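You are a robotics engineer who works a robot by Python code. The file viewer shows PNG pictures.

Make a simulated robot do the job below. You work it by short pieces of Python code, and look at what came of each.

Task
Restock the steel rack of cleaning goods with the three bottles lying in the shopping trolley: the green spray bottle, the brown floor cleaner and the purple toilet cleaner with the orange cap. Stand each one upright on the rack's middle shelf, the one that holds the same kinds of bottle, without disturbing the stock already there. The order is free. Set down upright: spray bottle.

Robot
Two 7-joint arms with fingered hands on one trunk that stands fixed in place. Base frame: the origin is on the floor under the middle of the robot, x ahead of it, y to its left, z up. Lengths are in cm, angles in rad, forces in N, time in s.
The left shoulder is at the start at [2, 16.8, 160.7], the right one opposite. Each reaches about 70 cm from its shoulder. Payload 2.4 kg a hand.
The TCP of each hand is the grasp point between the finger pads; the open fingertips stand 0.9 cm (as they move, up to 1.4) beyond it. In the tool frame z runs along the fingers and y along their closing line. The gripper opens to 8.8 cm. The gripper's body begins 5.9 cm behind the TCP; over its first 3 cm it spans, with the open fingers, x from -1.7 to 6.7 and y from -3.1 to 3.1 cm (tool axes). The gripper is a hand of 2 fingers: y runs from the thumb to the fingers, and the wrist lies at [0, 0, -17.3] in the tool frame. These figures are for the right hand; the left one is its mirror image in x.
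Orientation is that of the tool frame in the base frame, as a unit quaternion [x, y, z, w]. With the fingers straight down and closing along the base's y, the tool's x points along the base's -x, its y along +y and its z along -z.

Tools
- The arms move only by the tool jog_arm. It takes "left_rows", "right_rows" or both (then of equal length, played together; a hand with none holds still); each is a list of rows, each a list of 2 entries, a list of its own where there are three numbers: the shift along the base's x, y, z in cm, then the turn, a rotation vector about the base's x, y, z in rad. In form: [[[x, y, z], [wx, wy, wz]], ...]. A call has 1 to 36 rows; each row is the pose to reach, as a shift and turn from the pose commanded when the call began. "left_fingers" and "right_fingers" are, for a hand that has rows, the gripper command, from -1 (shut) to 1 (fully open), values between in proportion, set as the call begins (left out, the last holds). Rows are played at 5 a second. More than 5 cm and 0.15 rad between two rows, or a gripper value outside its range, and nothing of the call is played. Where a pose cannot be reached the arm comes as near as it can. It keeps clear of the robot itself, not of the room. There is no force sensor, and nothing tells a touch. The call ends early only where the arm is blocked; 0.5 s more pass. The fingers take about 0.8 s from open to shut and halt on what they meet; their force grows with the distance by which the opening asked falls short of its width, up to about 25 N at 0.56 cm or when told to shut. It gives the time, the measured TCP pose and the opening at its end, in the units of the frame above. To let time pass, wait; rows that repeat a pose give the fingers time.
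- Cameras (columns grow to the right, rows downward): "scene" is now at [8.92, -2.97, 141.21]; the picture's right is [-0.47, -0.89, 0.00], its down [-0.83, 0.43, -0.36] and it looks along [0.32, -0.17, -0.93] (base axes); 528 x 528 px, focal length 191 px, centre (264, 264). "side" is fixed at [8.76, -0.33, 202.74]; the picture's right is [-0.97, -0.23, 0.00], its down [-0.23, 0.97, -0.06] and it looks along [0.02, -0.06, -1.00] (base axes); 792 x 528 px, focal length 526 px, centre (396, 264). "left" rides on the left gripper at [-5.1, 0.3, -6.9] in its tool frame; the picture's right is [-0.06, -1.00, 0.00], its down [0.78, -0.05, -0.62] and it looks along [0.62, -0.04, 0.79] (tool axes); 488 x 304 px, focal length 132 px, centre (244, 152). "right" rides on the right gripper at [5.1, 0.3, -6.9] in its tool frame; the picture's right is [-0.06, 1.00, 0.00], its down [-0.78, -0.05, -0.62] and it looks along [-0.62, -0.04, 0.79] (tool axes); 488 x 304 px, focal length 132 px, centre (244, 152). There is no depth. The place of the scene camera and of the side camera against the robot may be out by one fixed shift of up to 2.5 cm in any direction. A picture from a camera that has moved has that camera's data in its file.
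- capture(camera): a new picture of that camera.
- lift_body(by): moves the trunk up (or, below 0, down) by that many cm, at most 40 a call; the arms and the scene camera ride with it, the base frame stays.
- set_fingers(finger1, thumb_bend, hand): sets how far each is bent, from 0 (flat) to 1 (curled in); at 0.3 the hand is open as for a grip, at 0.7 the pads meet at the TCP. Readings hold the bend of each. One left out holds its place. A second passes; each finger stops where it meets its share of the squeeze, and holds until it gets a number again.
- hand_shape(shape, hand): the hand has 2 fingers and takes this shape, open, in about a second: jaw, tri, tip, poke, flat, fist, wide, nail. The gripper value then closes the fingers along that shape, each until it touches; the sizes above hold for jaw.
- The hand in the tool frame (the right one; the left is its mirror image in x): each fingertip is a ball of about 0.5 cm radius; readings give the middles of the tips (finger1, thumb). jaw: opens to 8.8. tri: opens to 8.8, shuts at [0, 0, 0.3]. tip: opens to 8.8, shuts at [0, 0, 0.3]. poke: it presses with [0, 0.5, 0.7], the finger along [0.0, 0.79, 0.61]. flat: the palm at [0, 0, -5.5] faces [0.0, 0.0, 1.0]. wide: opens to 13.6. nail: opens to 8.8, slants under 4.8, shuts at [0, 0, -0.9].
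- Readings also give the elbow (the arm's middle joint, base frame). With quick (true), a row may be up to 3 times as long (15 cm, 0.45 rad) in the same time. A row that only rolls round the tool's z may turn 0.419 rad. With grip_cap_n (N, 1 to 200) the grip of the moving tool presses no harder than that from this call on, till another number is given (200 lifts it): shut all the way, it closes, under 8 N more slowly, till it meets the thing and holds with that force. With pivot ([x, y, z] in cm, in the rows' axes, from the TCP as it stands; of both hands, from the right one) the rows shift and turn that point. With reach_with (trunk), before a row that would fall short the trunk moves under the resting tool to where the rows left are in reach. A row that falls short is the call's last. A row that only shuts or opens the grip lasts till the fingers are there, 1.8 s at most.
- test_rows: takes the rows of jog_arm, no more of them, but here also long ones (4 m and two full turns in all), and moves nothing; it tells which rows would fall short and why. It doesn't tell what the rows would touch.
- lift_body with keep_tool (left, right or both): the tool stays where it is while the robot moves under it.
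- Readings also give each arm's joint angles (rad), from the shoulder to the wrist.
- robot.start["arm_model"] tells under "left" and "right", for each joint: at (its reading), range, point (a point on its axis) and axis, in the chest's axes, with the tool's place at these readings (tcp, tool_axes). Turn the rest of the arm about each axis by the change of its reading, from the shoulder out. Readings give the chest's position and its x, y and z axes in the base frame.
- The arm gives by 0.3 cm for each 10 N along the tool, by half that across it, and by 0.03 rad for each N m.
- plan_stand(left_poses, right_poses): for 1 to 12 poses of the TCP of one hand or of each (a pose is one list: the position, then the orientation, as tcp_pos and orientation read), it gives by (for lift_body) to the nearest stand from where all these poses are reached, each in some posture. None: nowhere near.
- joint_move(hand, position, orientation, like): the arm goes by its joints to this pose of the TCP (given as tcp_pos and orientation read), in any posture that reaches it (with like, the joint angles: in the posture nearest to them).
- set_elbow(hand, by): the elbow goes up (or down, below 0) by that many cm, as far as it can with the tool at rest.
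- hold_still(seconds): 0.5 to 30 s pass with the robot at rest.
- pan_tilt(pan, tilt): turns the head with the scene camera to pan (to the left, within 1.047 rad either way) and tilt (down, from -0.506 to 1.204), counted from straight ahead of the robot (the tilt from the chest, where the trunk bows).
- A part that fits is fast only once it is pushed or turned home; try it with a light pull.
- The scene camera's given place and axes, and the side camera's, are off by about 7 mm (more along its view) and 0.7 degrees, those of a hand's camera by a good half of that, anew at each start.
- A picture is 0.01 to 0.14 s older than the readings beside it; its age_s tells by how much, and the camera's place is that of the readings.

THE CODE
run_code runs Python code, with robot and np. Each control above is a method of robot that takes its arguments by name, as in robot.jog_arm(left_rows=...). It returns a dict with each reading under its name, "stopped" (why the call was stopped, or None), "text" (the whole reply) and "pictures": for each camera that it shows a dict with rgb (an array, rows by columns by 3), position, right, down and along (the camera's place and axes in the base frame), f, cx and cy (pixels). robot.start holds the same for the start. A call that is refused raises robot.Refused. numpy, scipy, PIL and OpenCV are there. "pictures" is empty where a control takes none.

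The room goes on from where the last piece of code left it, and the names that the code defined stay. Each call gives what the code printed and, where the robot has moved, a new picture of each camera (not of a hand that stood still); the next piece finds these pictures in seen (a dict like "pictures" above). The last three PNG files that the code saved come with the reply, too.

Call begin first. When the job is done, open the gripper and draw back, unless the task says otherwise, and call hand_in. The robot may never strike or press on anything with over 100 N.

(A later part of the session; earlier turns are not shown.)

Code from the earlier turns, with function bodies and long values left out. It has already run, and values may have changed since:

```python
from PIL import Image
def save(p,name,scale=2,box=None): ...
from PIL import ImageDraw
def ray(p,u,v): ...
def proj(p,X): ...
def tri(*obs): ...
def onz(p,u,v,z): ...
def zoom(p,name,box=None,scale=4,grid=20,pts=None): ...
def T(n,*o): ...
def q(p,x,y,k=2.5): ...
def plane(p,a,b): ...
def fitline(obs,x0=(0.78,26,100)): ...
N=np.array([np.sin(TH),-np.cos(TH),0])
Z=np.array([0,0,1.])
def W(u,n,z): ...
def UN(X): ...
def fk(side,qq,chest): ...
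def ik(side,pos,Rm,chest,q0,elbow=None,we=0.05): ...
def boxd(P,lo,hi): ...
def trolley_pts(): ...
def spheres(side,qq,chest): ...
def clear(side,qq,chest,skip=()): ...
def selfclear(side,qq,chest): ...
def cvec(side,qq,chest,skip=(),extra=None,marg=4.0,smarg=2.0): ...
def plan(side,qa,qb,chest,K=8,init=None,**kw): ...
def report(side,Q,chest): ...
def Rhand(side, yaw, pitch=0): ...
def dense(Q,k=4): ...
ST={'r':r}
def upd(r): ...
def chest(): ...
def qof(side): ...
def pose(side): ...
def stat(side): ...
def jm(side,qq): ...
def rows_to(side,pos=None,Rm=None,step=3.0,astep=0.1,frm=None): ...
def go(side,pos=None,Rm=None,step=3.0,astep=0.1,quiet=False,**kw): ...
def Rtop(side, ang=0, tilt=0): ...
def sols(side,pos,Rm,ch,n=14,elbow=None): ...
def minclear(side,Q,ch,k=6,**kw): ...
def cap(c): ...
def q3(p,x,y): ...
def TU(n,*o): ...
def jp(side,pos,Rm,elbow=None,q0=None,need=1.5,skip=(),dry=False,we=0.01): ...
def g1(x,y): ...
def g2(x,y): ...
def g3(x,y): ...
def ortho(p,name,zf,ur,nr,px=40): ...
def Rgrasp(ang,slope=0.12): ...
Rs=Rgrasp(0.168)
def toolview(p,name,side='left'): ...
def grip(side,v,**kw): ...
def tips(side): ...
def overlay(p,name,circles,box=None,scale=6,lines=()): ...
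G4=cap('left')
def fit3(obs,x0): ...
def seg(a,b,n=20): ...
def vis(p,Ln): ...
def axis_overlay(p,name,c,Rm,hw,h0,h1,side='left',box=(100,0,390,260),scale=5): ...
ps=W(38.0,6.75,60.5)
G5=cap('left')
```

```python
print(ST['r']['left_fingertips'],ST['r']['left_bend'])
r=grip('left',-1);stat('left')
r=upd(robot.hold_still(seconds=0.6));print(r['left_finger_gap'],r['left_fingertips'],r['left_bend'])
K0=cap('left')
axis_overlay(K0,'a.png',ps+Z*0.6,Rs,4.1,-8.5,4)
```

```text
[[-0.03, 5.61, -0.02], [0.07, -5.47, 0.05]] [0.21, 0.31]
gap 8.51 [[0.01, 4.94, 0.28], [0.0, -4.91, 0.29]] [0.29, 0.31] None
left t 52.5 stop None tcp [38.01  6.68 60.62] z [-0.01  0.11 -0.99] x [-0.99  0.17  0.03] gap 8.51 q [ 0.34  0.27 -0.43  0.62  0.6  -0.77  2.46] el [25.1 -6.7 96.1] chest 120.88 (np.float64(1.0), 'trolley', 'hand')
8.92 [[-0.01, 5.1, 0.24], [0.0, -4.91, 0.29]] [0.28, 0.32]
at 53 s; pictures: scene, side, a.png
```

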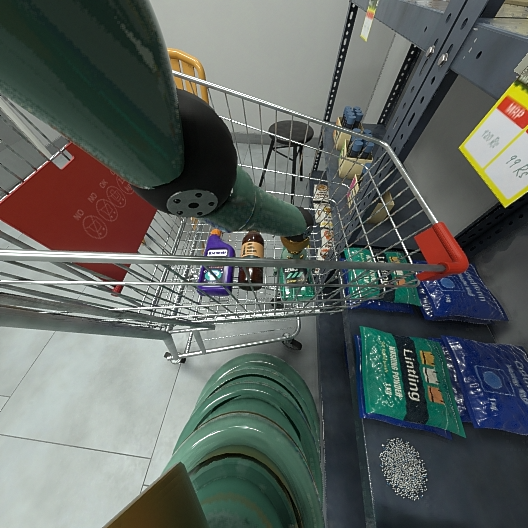

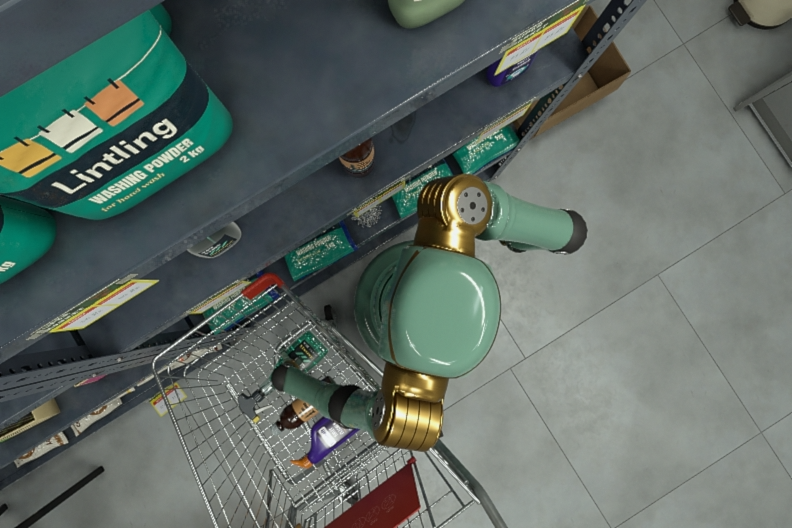

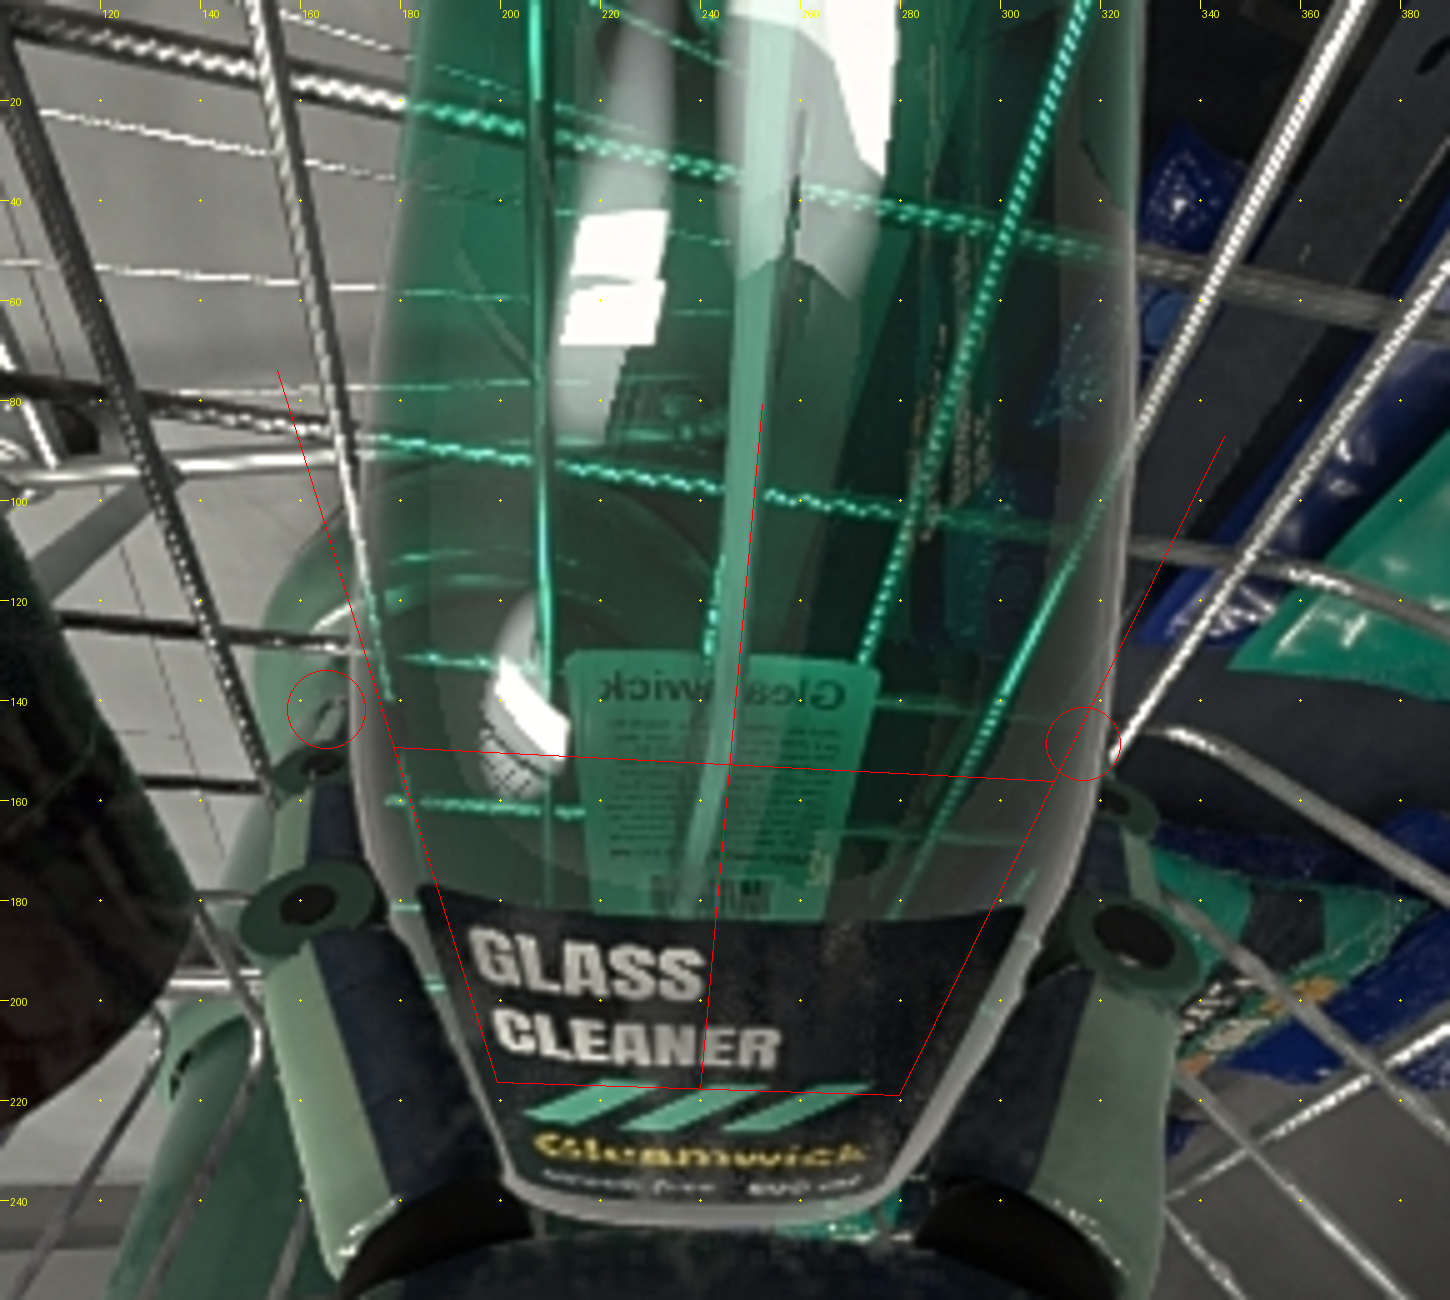

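```python
grip('left',0.5)
ps2=ps-Rs[:,2]*0.95+(-Rs[:,0])*0.2
go('left',ps2,Rs,step=0.5)
r=grip('left',-1);stat('left')
for i in range(2):
    r=upd(robot.hold_still(seconds=0.6));print(r['left_finger_gap'],r['left_fingertips'],r['left_bend'])
K0=cap('left')
axis_overlay(K0,'a.png',ps+Z*0.6,Rs,4.1,-8.5,4)
```

```text
gap 10.16 [[-0.01, 5.61, -0.09], [0.0, -5.65, -0.1]] [0.2, 0.18] None
left t 55.2 stop None tcp [38.06  6.47 61.42] z [ 0.    0.12 -0.99] x [-0.99  0.17  0.02] gap 10.08 q [ 0.29  0.3  -0.42  0.74  0.58 -0.81  2.51] el [25.2 -8.2 95.7] chest 120.87 (np.float64(1.4), 'trolley', 'hand')
gap 7.51 [[0.01, 4.39, 0.3], [0.04, -4.32, 0.36]] [0.35, 0.37] None
left t 57.1 stop None tcp [38.1   6.48 61.41] z [ 0.    0.12 -0.99] x [-0.99  0.17  0.02] gap 7.51 q [ 0.29  0.3  -0.42  0.74  0.58 -0.81  2.51] el [25.2 -8.2 95.7] chest 120.87 (np.float64(1.4), 'trolley', 'hand')
7.47 [[0.01, 4.39, 0.3], [0.04, -4.32, 0.36]] [0.35, 0.37]
7.47 [[0.01, 4.39, 0.3], [0.04, -4.32, 0.36]] [0.35, 0.37]
at 58 s; pictures: scene, left, side, a.png
```

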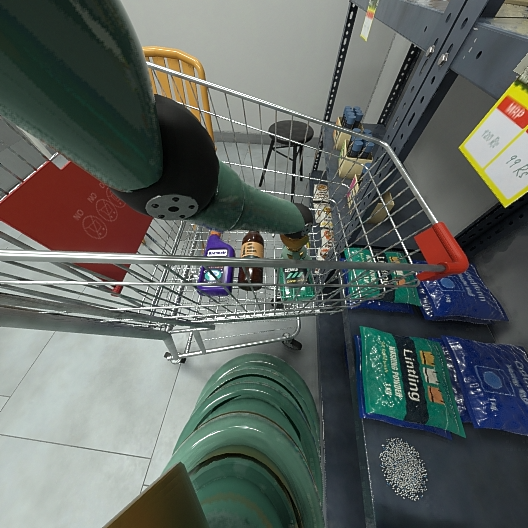

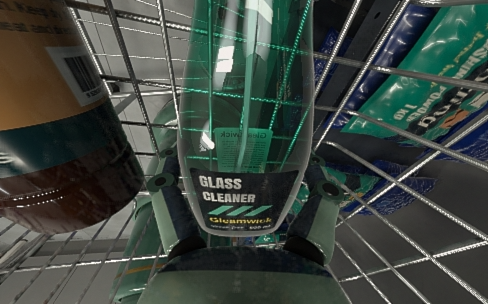

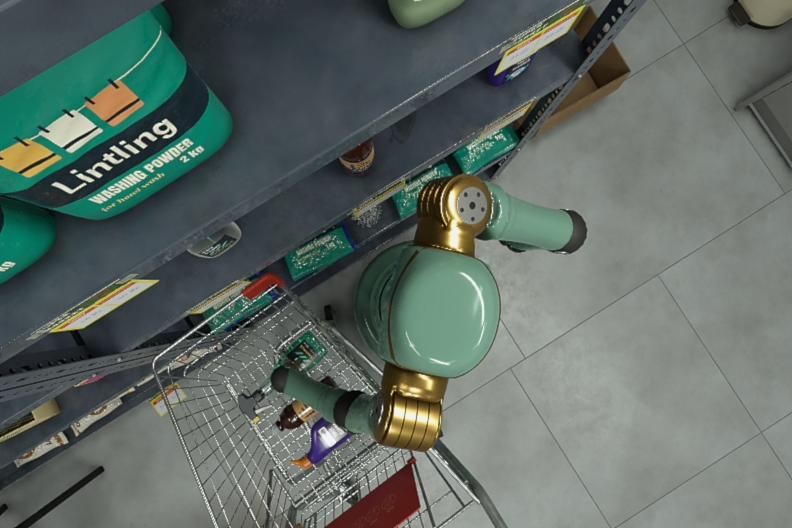

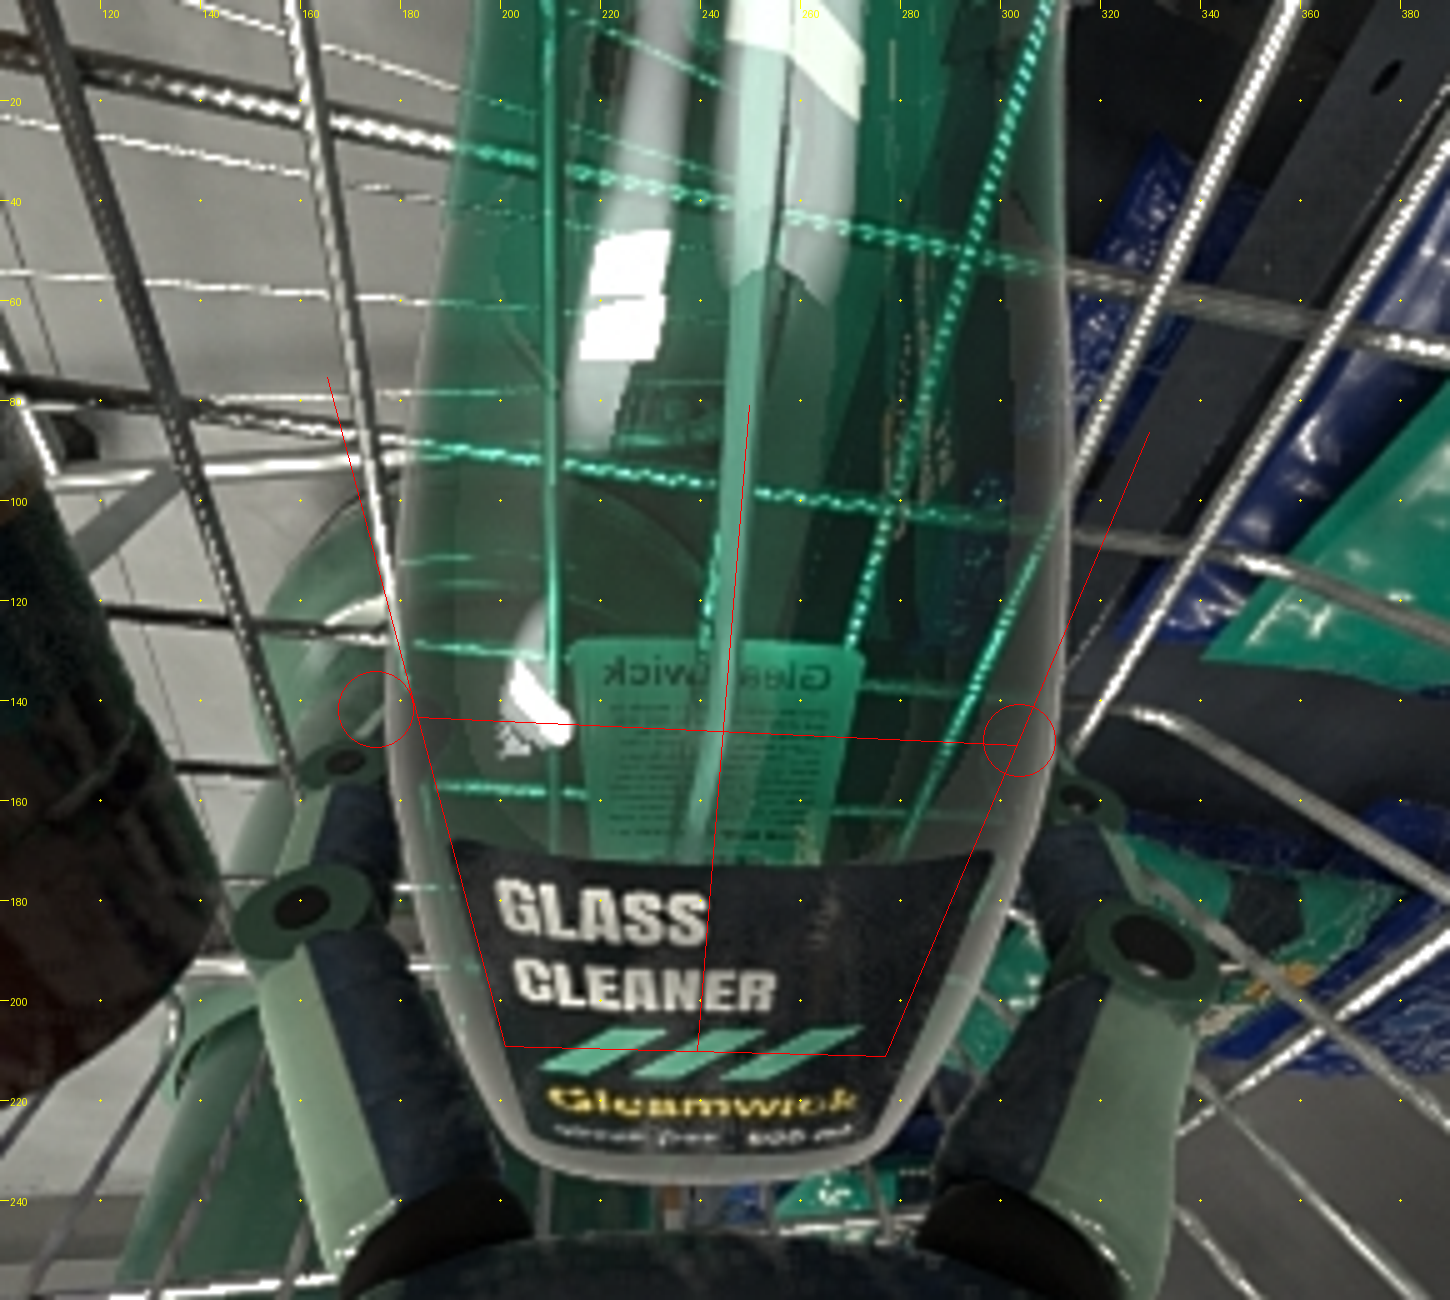

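```python
r=upd(robot.lift_body(by=3));stat('left')
r=upd(robot.hold_still(seconds=1));print(r['left_finger_gap'],r['left_fingertips'],r['left_bend'])
K1=cap('left')
def sbs(ps_,name,box=(130,0,360,260),scale=3.3):
    ims=[Image.fromarray(np.asarray(p['rgb']).astype('uint8')).crop(box) for p in ps_]
    w,h=ims[0].size;im=Image.new('RGB',(w*len(ims),h))
    for i,x in enumerate(ims): im.paste(x,(i*w,0))
    im=im.resize((int(im.width*scale),int(im.height*scale)),Image.BICUBIC);d=ImageDraw.Draw(im)
    for v in range((box[1]//20+1)*20,box[3],20):
        y=(v-box[1])*scale;d.text((0,y-10),str(v),fill='yellow')
        for x in range(0,im.width,22): d.point([x,y],fill='yellow');d.point([x+1,y],fill='yellow')
    im.save(name)
sbs([K0,K1],'a.png')
```

```text
left t 59.4 stop None tcp [38.18  6.53 64.39] z [ 0.    0.12 -0.99] x [-0.99  0.17  0.02] gap 7.34 q [ 0.27  0.1   0.13  0.71  0.22 -0.89  2.25] el [22.6 -5.7 98.5] chest 124.02 (np.float64(3.0), 'trolley', 'hand')
7.34 [[0.01, 4.39, 0.3], [-0.06, -4.26, 0.26]] [0.35, 0.37]
at 60 s; pictures: scene, right, left, side, a.png
```

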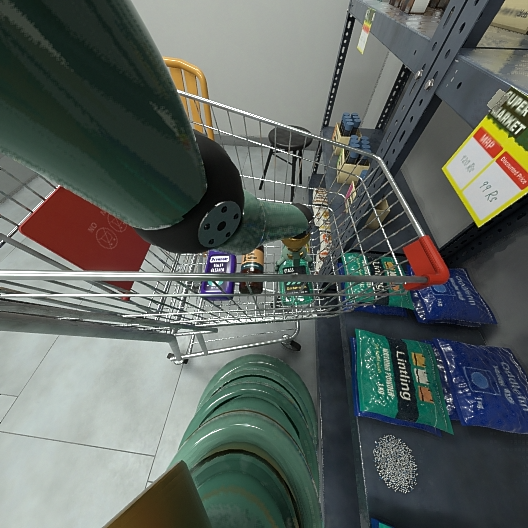

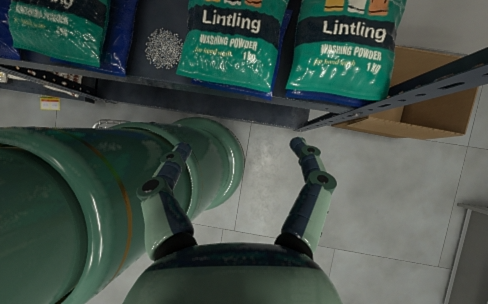

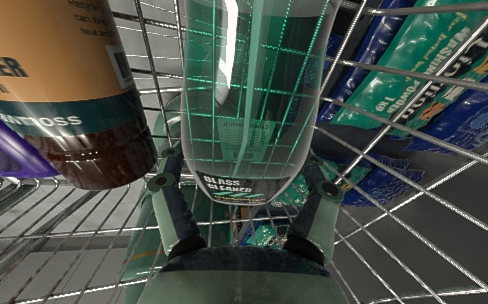

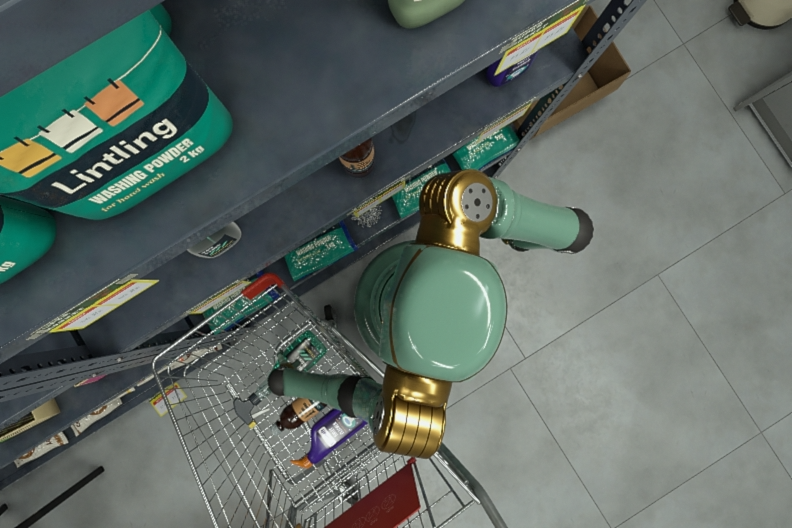

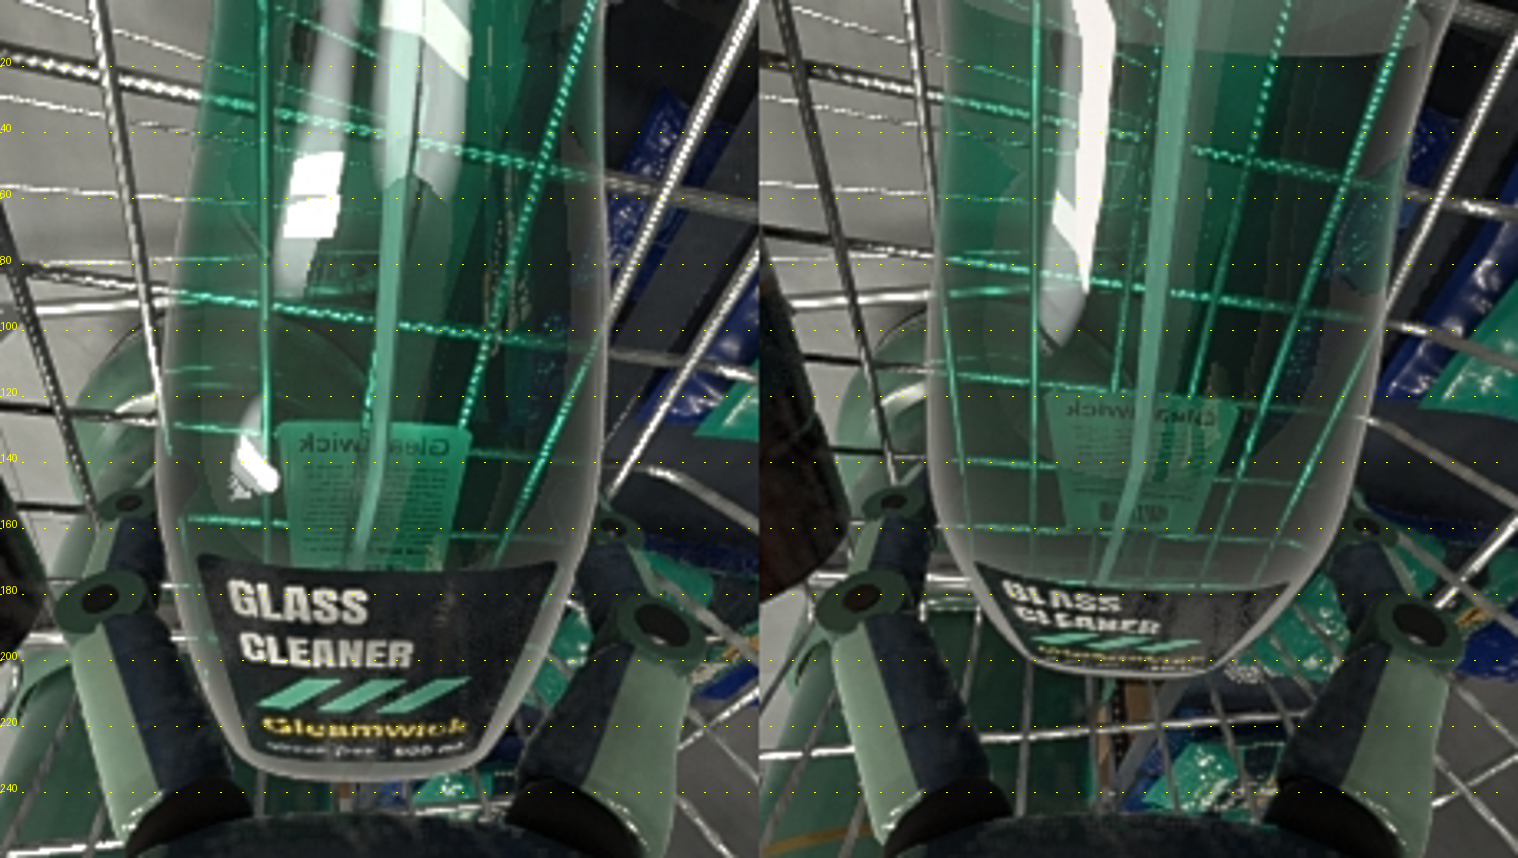

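```python
r=upd(robot.set_elbow(hand='left',by=4));stat('left')
r=upd(robot.lift_body(by=-3));stat('left')
K2=cap('left')
r=upd(robot.set_elbow(hand='left',by=3));stat('left')
grip('left',0.5)
K3=cap('left');sbs([K0,K2,K3],'a.png',scale=2.3)
```

```text
left t 62.3 stop None tcp [38.22  6.53 64.38] z [ 0.    0.12 -0.99] x [-0.99  0.17  0.02] gap 7.34 q [ 0.53  0.47 -1.33  0.71  1.16 -0.57  2.81] el [ 29.9  -7.5 101.8] chest 124.05 (np.float64(3.0), 'trolley', 'hand')
left t 63.3 stop None tcp [38.13  6.64 61.81] z [ 0.    0.12 -0.99] x [-0.99  0.17  0.02] gap 7.3 q [ 0.29  0.31 -0.44  0.76  0.6  -0.82  2.53] el [25.4 -8.6 96. ] chest 120.99 (np.float64(1.6), 'trolley', 'hand')
left t 64.6 stop None tcp [38.13  6.66 61.78] z [ 0.    0.12 -0.99] x [-0.99  0.16  0.02] gap 7.3 q [ 0.5   0.48 -1.23  0.76  1.07 -0.61  2.81] el [30.  -8.4 98.8] chest 120.96 (np.float64(1.7), 'trolley', 'hand')
gap 10.28 [[0.06, 5.61, -0.08], [0.06, -5.62, -0.13]] [0.21, 0.19] None
at 66 s; pictures: scene, right, left, side, a.png
```

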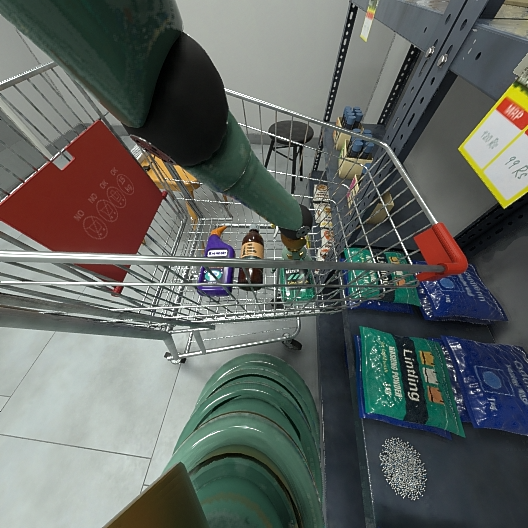

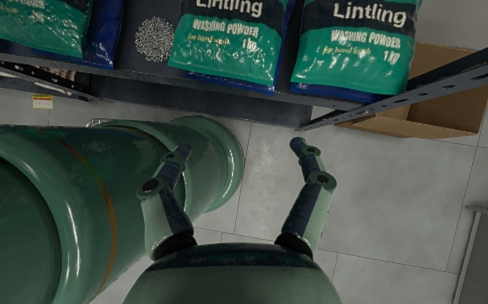

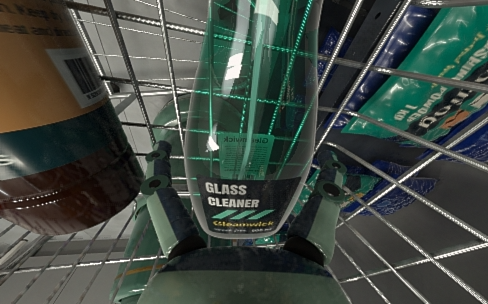

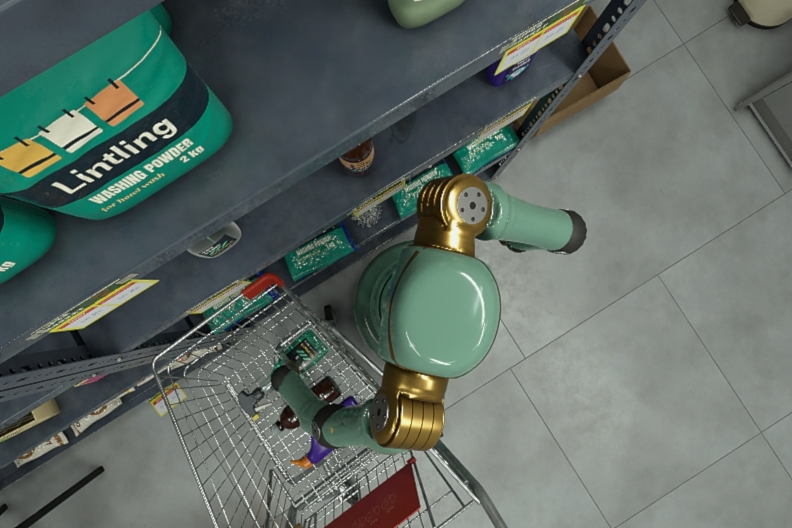

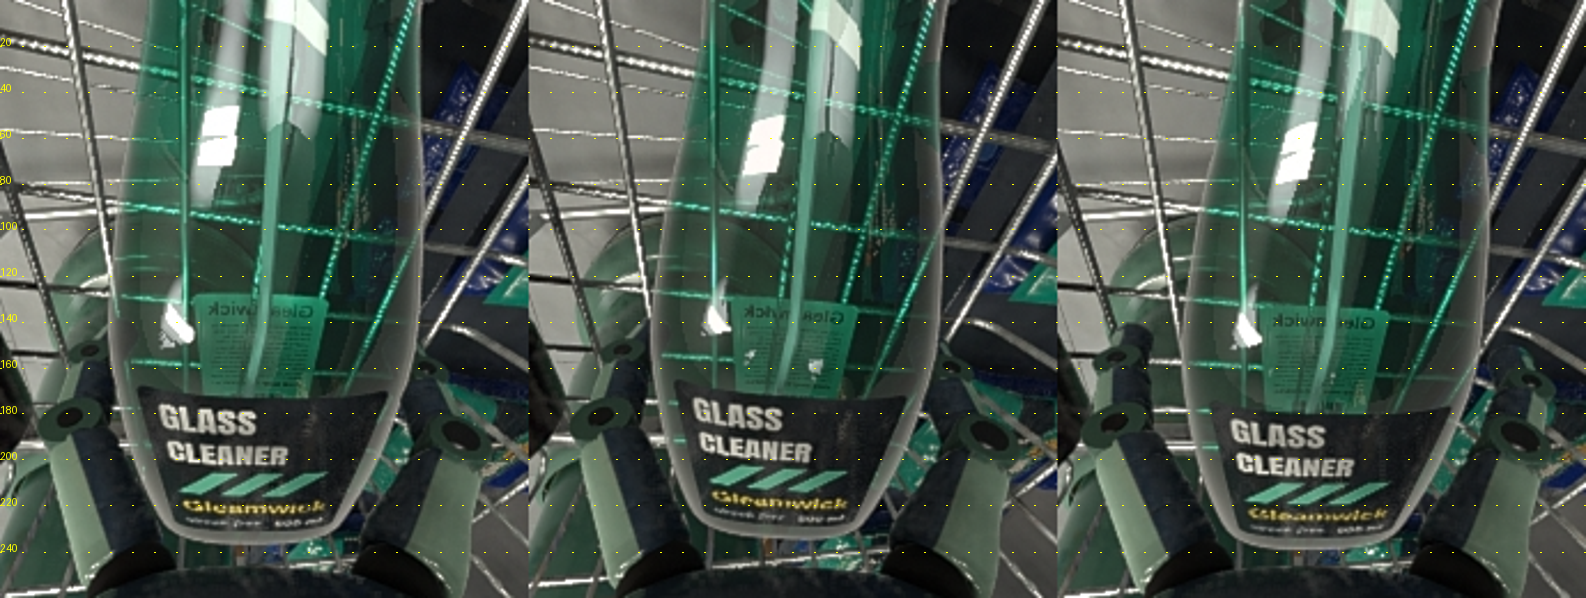

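```python
def k3(x,y,i): return (130+x/2.3-230*i,y/2.3)
for nm,p,i,G_,St in(('K0',K0,0,(168,419),(328,475)),('K3',K3,2,(1240,434),(1391,484))):
    print(nm,UN(onz(p,*k3(*G_,i),63.44)),UN(onz(p,*k3(*St,i),64.0)))
ortho(K3,'a.png',lambda u,n:57+0.12*(n+5)+2.9,(26,46),(0,14),px=50)
ortho(K0,'b.png',lambda u,n:57+0.12*(n+5)+2.9,(26,46),(0,14),px=50)
```

```text
K0 [36.94  4.32 63.44] [35.41  8.94 64.  ]
K3 [36.48  4.64 63.44] [35.05  9.14 64.  ]
at 66 s; pictures: a.png, b.png
```

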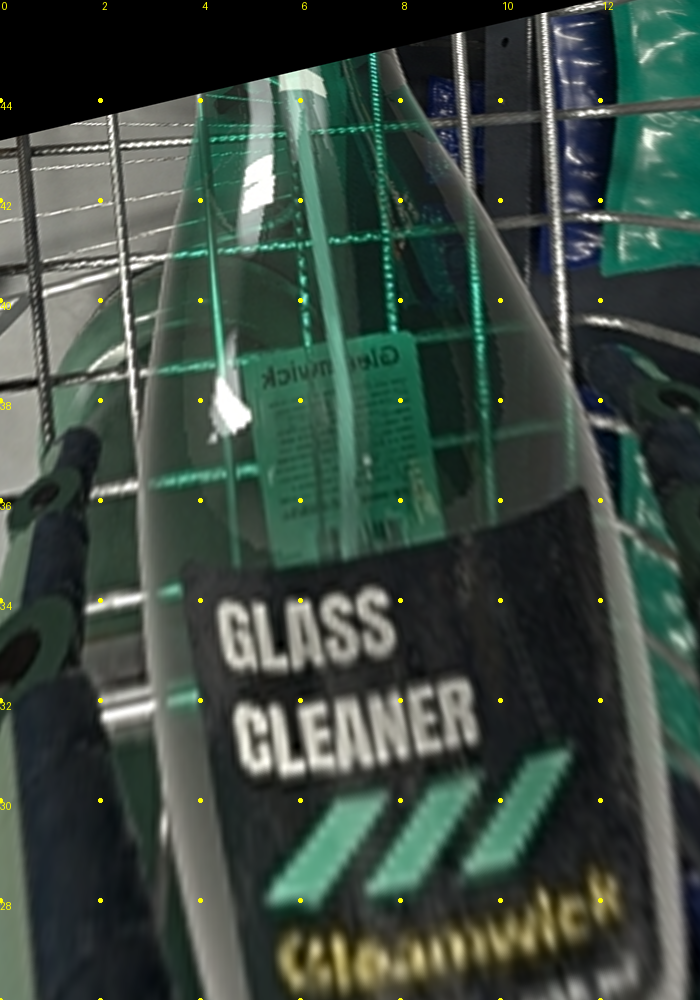

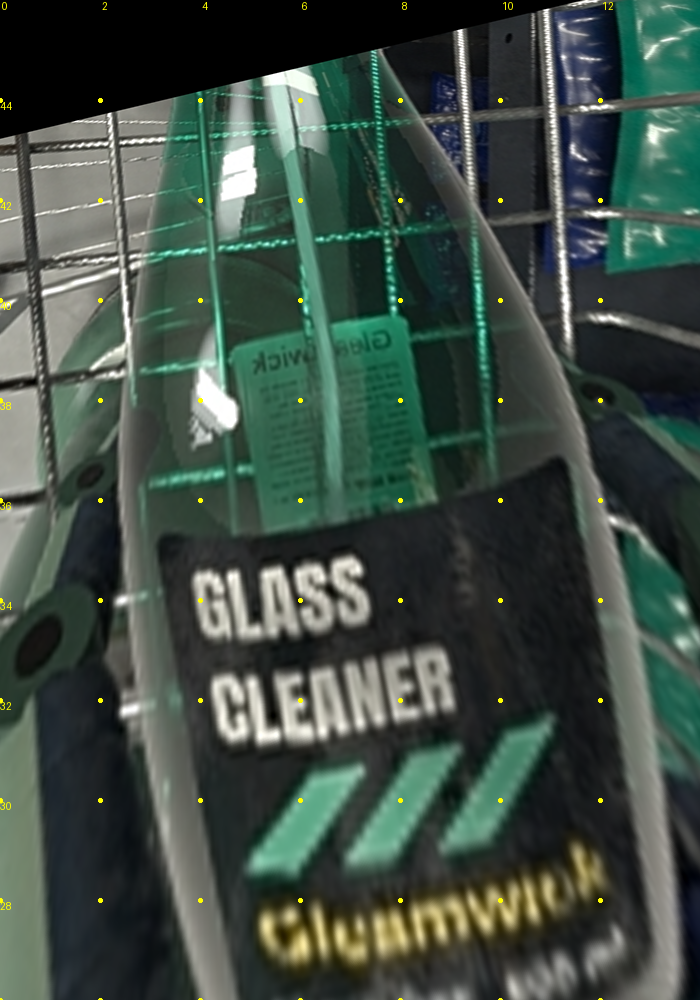

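```python
Rs=Rgrasp(0.155)
ps3=W(36.1,7.0,61.45)
go('left',ps3,Rs,step=0.7)
r=grip('left',-1);stat('left')
r=upd(robot.hold_still(seconds=0.6));print(r['left_finger_gap'],r['left_fingertips'],r['left_bend'])
K0=cap('left')
r=upd(robot.lift_body(by=2.5));stat('left')
r=upd(robot.hold_still(seconds=1));print(r['left_finger_gap'],r['left_fingertips'],r['left_bend'])
K1=cap('left');sbs([K0,K1],'a.png')
```

```text
left t 67.4 stop None tcp [36.04  7.09 61.55] z [ 0.    0.12 -0.99] x [-0.99  0.16  0.02] gap 10.28 q [ 0.47  0.49 -1.26  0.85  0.96 -0.61  2.96] el [29.7 -9.1 98.5] chest 121.03 (np.float64(1.0), 'trolley', 'hand')
gap 8.32 [[0.13, 4.64, 0.44], [0.0, -4.43, 0.31]] [0.33, 0.32] None
left t 68.9 stop None tcp [36.01  7.12 61.59] z [ 0.    0.12 -0.99] x [-0.99  0.16  0.02] gap 8.32 q [ 0.47  0.5  -1.26  0.85  0.96 -0.62  2.96] el [29.4 -9.1 98.4] chest 121.04 (np.float64(1.0), 'trolley', 'hand')
8.25 [[0.13, 4.64, 0.44], [0.0, -4.43, 0.31]] [0.33, 0.33]
left t 70.5 stop None tcp [35.98  7.   64.02] z [-0.01  0.12 -0.99] x [-0.99  0.16  0.03] gap 8.2 q [ 0.22  0.27 -0.38  0.84  0.5  -0.86  2.55] el [23.3 -9.2 98. ] chest 123.46 (np.float64(2.4), 'trolley', 'hand')
8.2 [[0.13, 4.64, 0.44], [0.0, -4.43, 0.31]] [0.33, 0.34]
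at 72 s; pictures: scene, right, left, side, a.png
```

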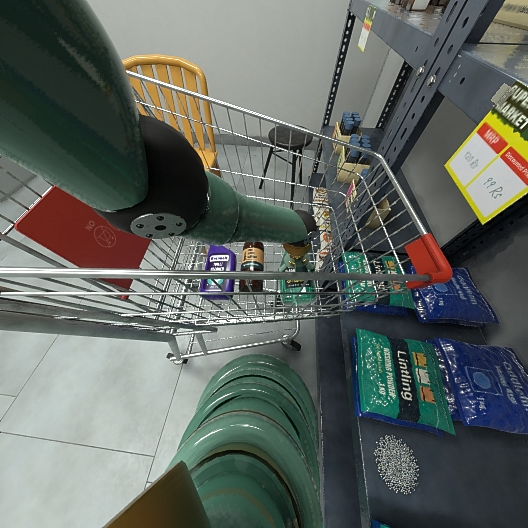

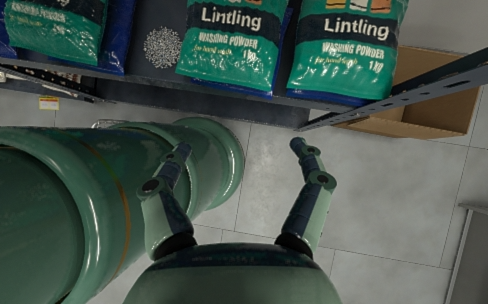

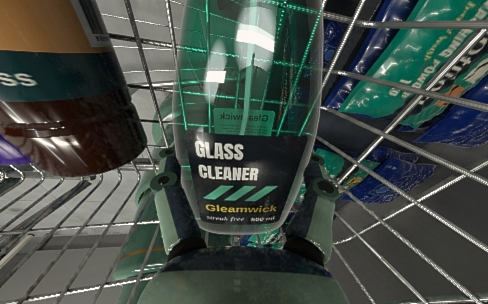

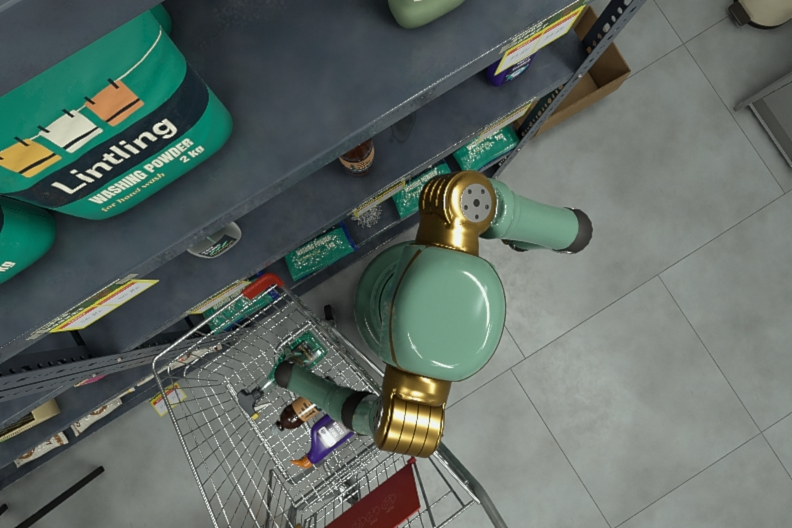

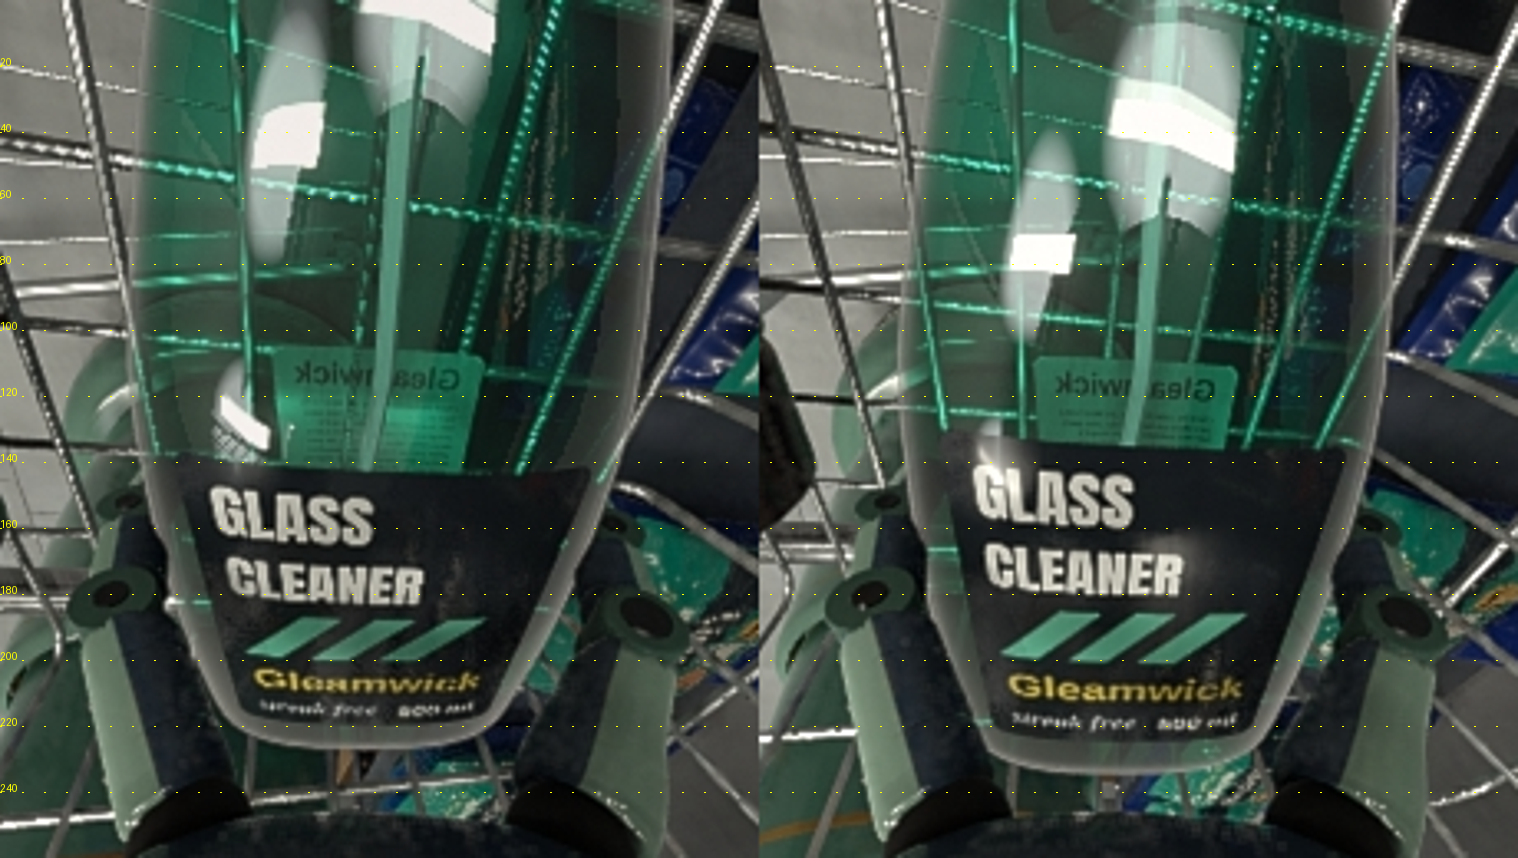

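```python
r=upd(robot.set_elbow(hand='left',by=3));stat('left')
go('left',ps3+Z*0.05,Rs,step=0.7)
grip('left',0.5)
K3=cap('left')
ax=-Rs[:,0]
ps4=ps3+ax*0.95-Z*0.1
go('left',ps4,Rs,step=0.7)
r=grip('left',-1);stat('left')
r=upd(robot.hold_still(seconds=0.6));print(r['left_finger_gap'],r['left_fingertips'],r['left_bend'])
K0b=cap('left')
r=upd(robot.lift_body(by=2.5));stat('left')
r=upd(robot.hold_still(seconds=1));print(r['left_finger_gap'],r['left_fingertips'],r['left_bend'])
K1b=cap('left');sbs([K0b,K1b],'a.png');sbs([K0,K3],'b.png')
```

```text
left t 73.0 stop None tcp [36.02  6.99 64.09] z [-0.01  0.12 -0.99] x [-0.99  0.15  0.03] gap 8.2 q [ 0.41  0.47 -1.1   0.84  0.9  -0.67  2.88] el [ 28.4  -9.8 100.3] chest 123.47 (np.float64(2.4), 'trolley', 'hand')
left t 74.2 stop None tcp [36.05  7.01 61.71] z [ 0.    0.11 -0.99] x [-0.99  0.16  0.02] gap 8.19 q [ 0.46  0.3  -1.06  0.48  1.04 -0.56  2.62] el [26.3 -5.  99.7] chest 123.48 (np.float64(1.3), 'trolley', 'hand')
gap 10.27 [[0.06, 5.68, -0.13], [0.06, -5.61, -0.09]] [0.21, 0.18] None
left t 76.5 stop None tcp [36.82  6.88 61.16] z [ 0.    0.12 -0.99] x [-0.99  0.16  0.02] gap 10.27 q [ 0.52  0.2  -1.02  0.2   1.25 -0.51  2.32] el [26.  -2.  99.9] chest 123.33 (np.float64(1.3), 'trolley', 'hand')
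gap 8.27 [[-0.03, 4.6, 0.35], [0.01, -4.26, 0.43]] [0.33, 0.33] None
left t 78.0 stop None tcp [36.87  7.01 61.32] z [ 0.    0.12 -0.99] x [-0.99  0.16  0.02] gap 8.27 q [ 0.52  0.2  -1.02  0.2   1.24 -0.51  2.33] el [26.  -2.  99.9] chest 123.34 (np.float64(1.3), 'trolley', 'hand')
7.89 [[-0.03, 4.6, 0.35], [-0.09, -4.37, 0.33]] [0.33, 0.36]
left t 79.2 stop None tcp [36.68  6.77 61.45] z [ 0.    0.12 -0.99] x [-0.99  0.15  0.02] gap 7.88 q [ 0.54  0.19 -1.15  0.17  1.39 -0.49  2.3 ] el [ 25.7  -1.7 100.2] chest 123.55 (np.float64(1.4), 'trolley', 'hand')
7.88 [[-0.03, 4.6, 0.35], [-0.09, -4.37, 0.33]] [0.33, 0.36]
at 80 s; pictures: scene, left, side, a.png, b.png
```

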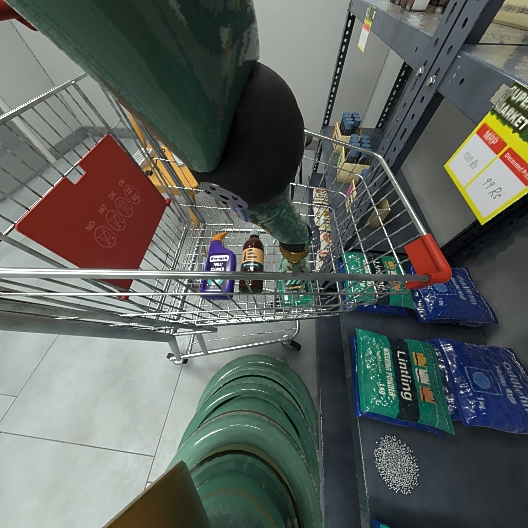

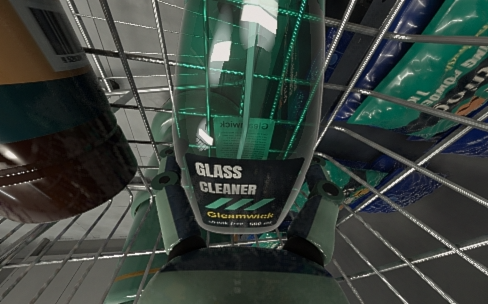

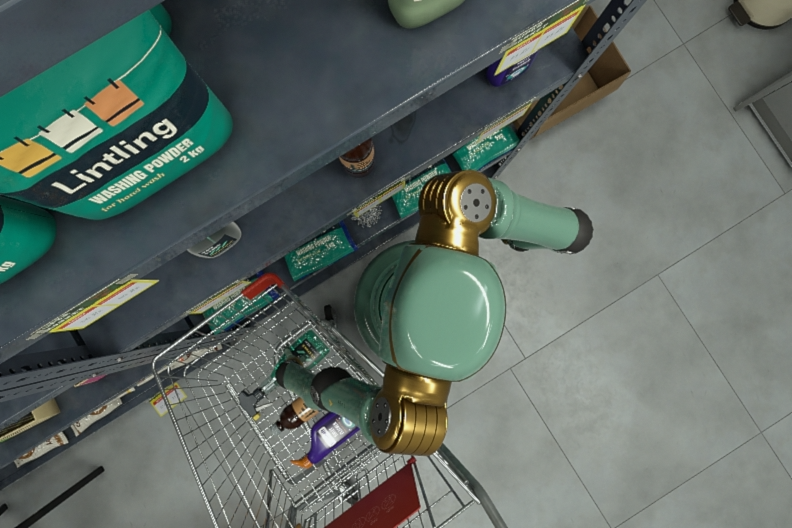

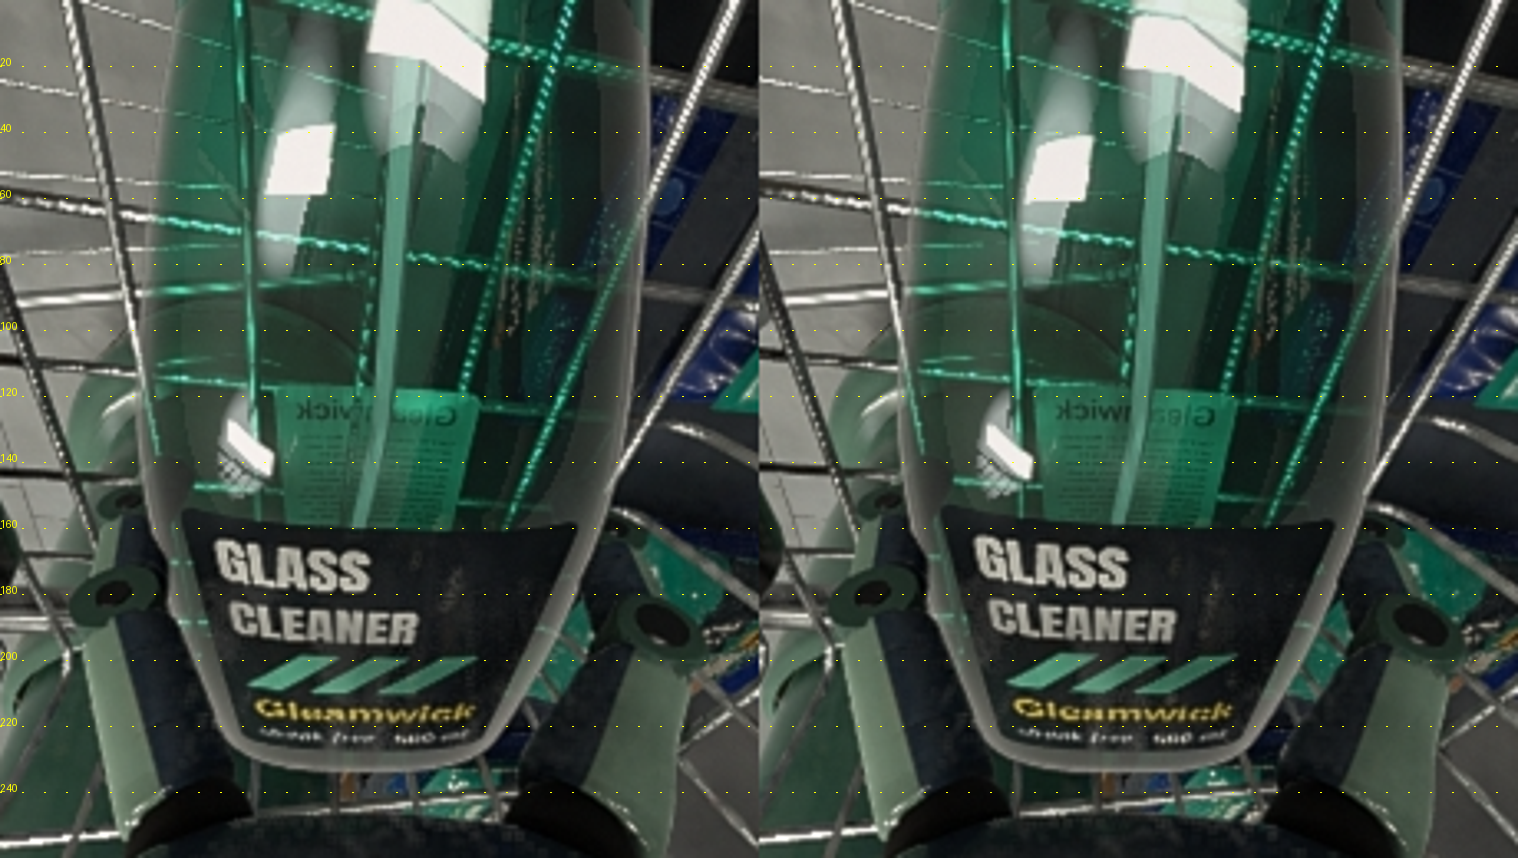

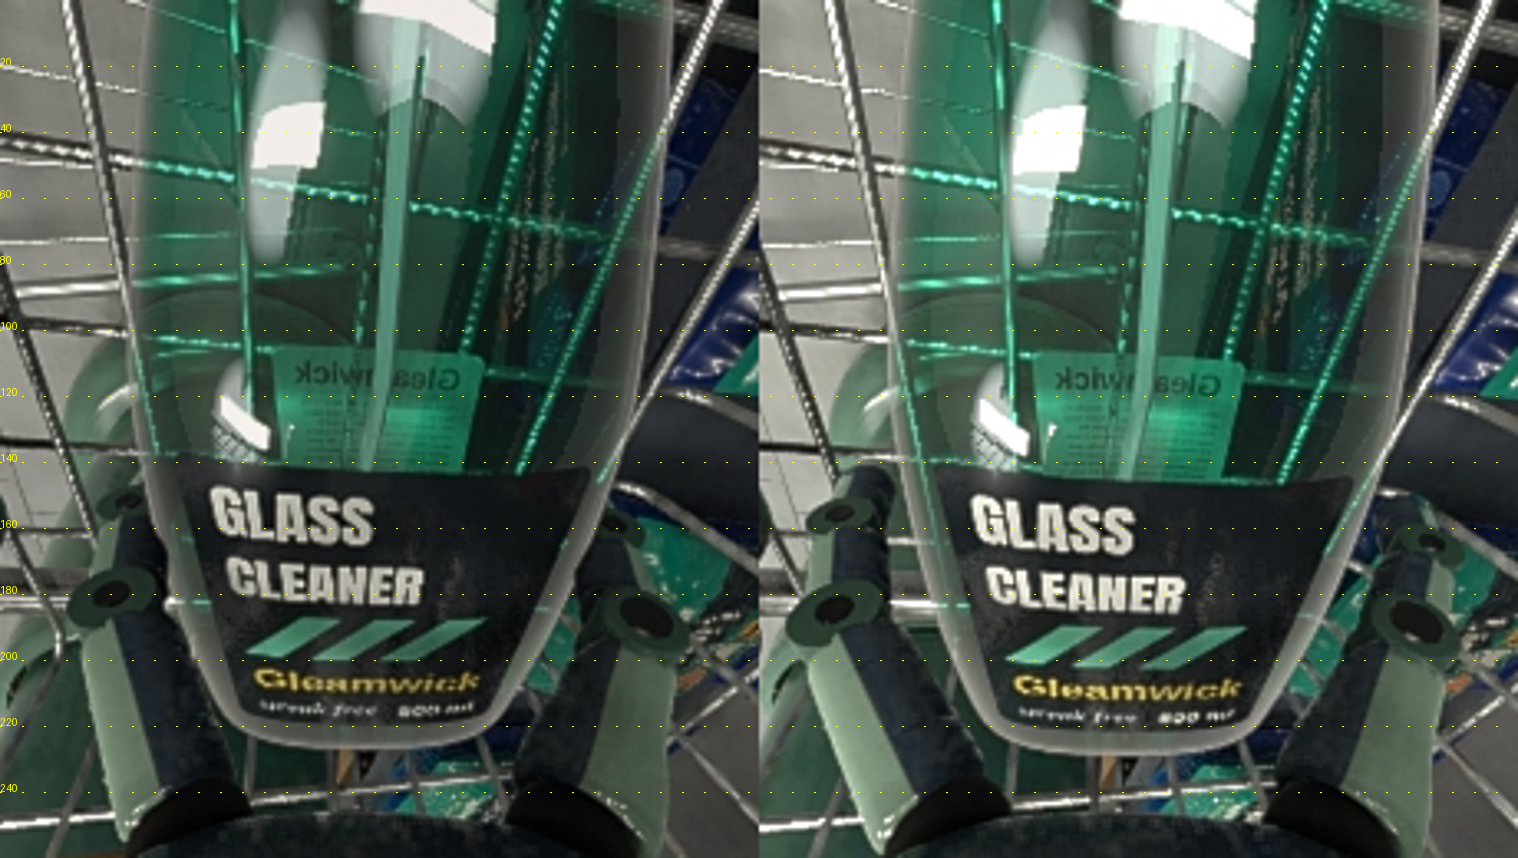

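```python
r=go('left',pose('left')[0]+Z*2.5,Rs,step=0.7);print(r['text'][:300])
r=upd(robot.hold_still(seconds=1));print(r['left_finger_gap'],r['left_fingertips'],r['left_bend'])
K1b=cap('left');sbs([K0b,K1b],'a.png')
```

```text
left t 81.6 stop None tcp [36.79  6.84 64.13] z [ 0.    0.12 -0.99] x [-0.99  0.16  0.02] gap 7.88 q [ 0.51  0.49 -1.35  0.8   1.06 -0.58  2.93] el [ 29.7  -8.6 101.7] chest 123.52 (np.float64(2.5), 'trolley', 'hand')
clock: 81.6
left_tcp_pos: [30.85, 21.18, 64.13]
left_orientation: [-0.453, 0.889, -0.058, 0.019]
left_finger_gap: 7.88
left_shape: wide
left_bend: [0.33, 0.36]
left_fingertips: [[-0.03, 4.6, 0.35], [-0.09, -4.37, 0.33]]
left_joint angles: [0.513, 0.49, -1.351, 0.796, 1.063, -0.576, 2.927]
left_elbow
7.88 [[-0.03, 4.6, 0.35], [-0.09, -4.37, 0.33]] [0.33, 0.36]
at 83 s; pictures: scene, left, side, a.png
```

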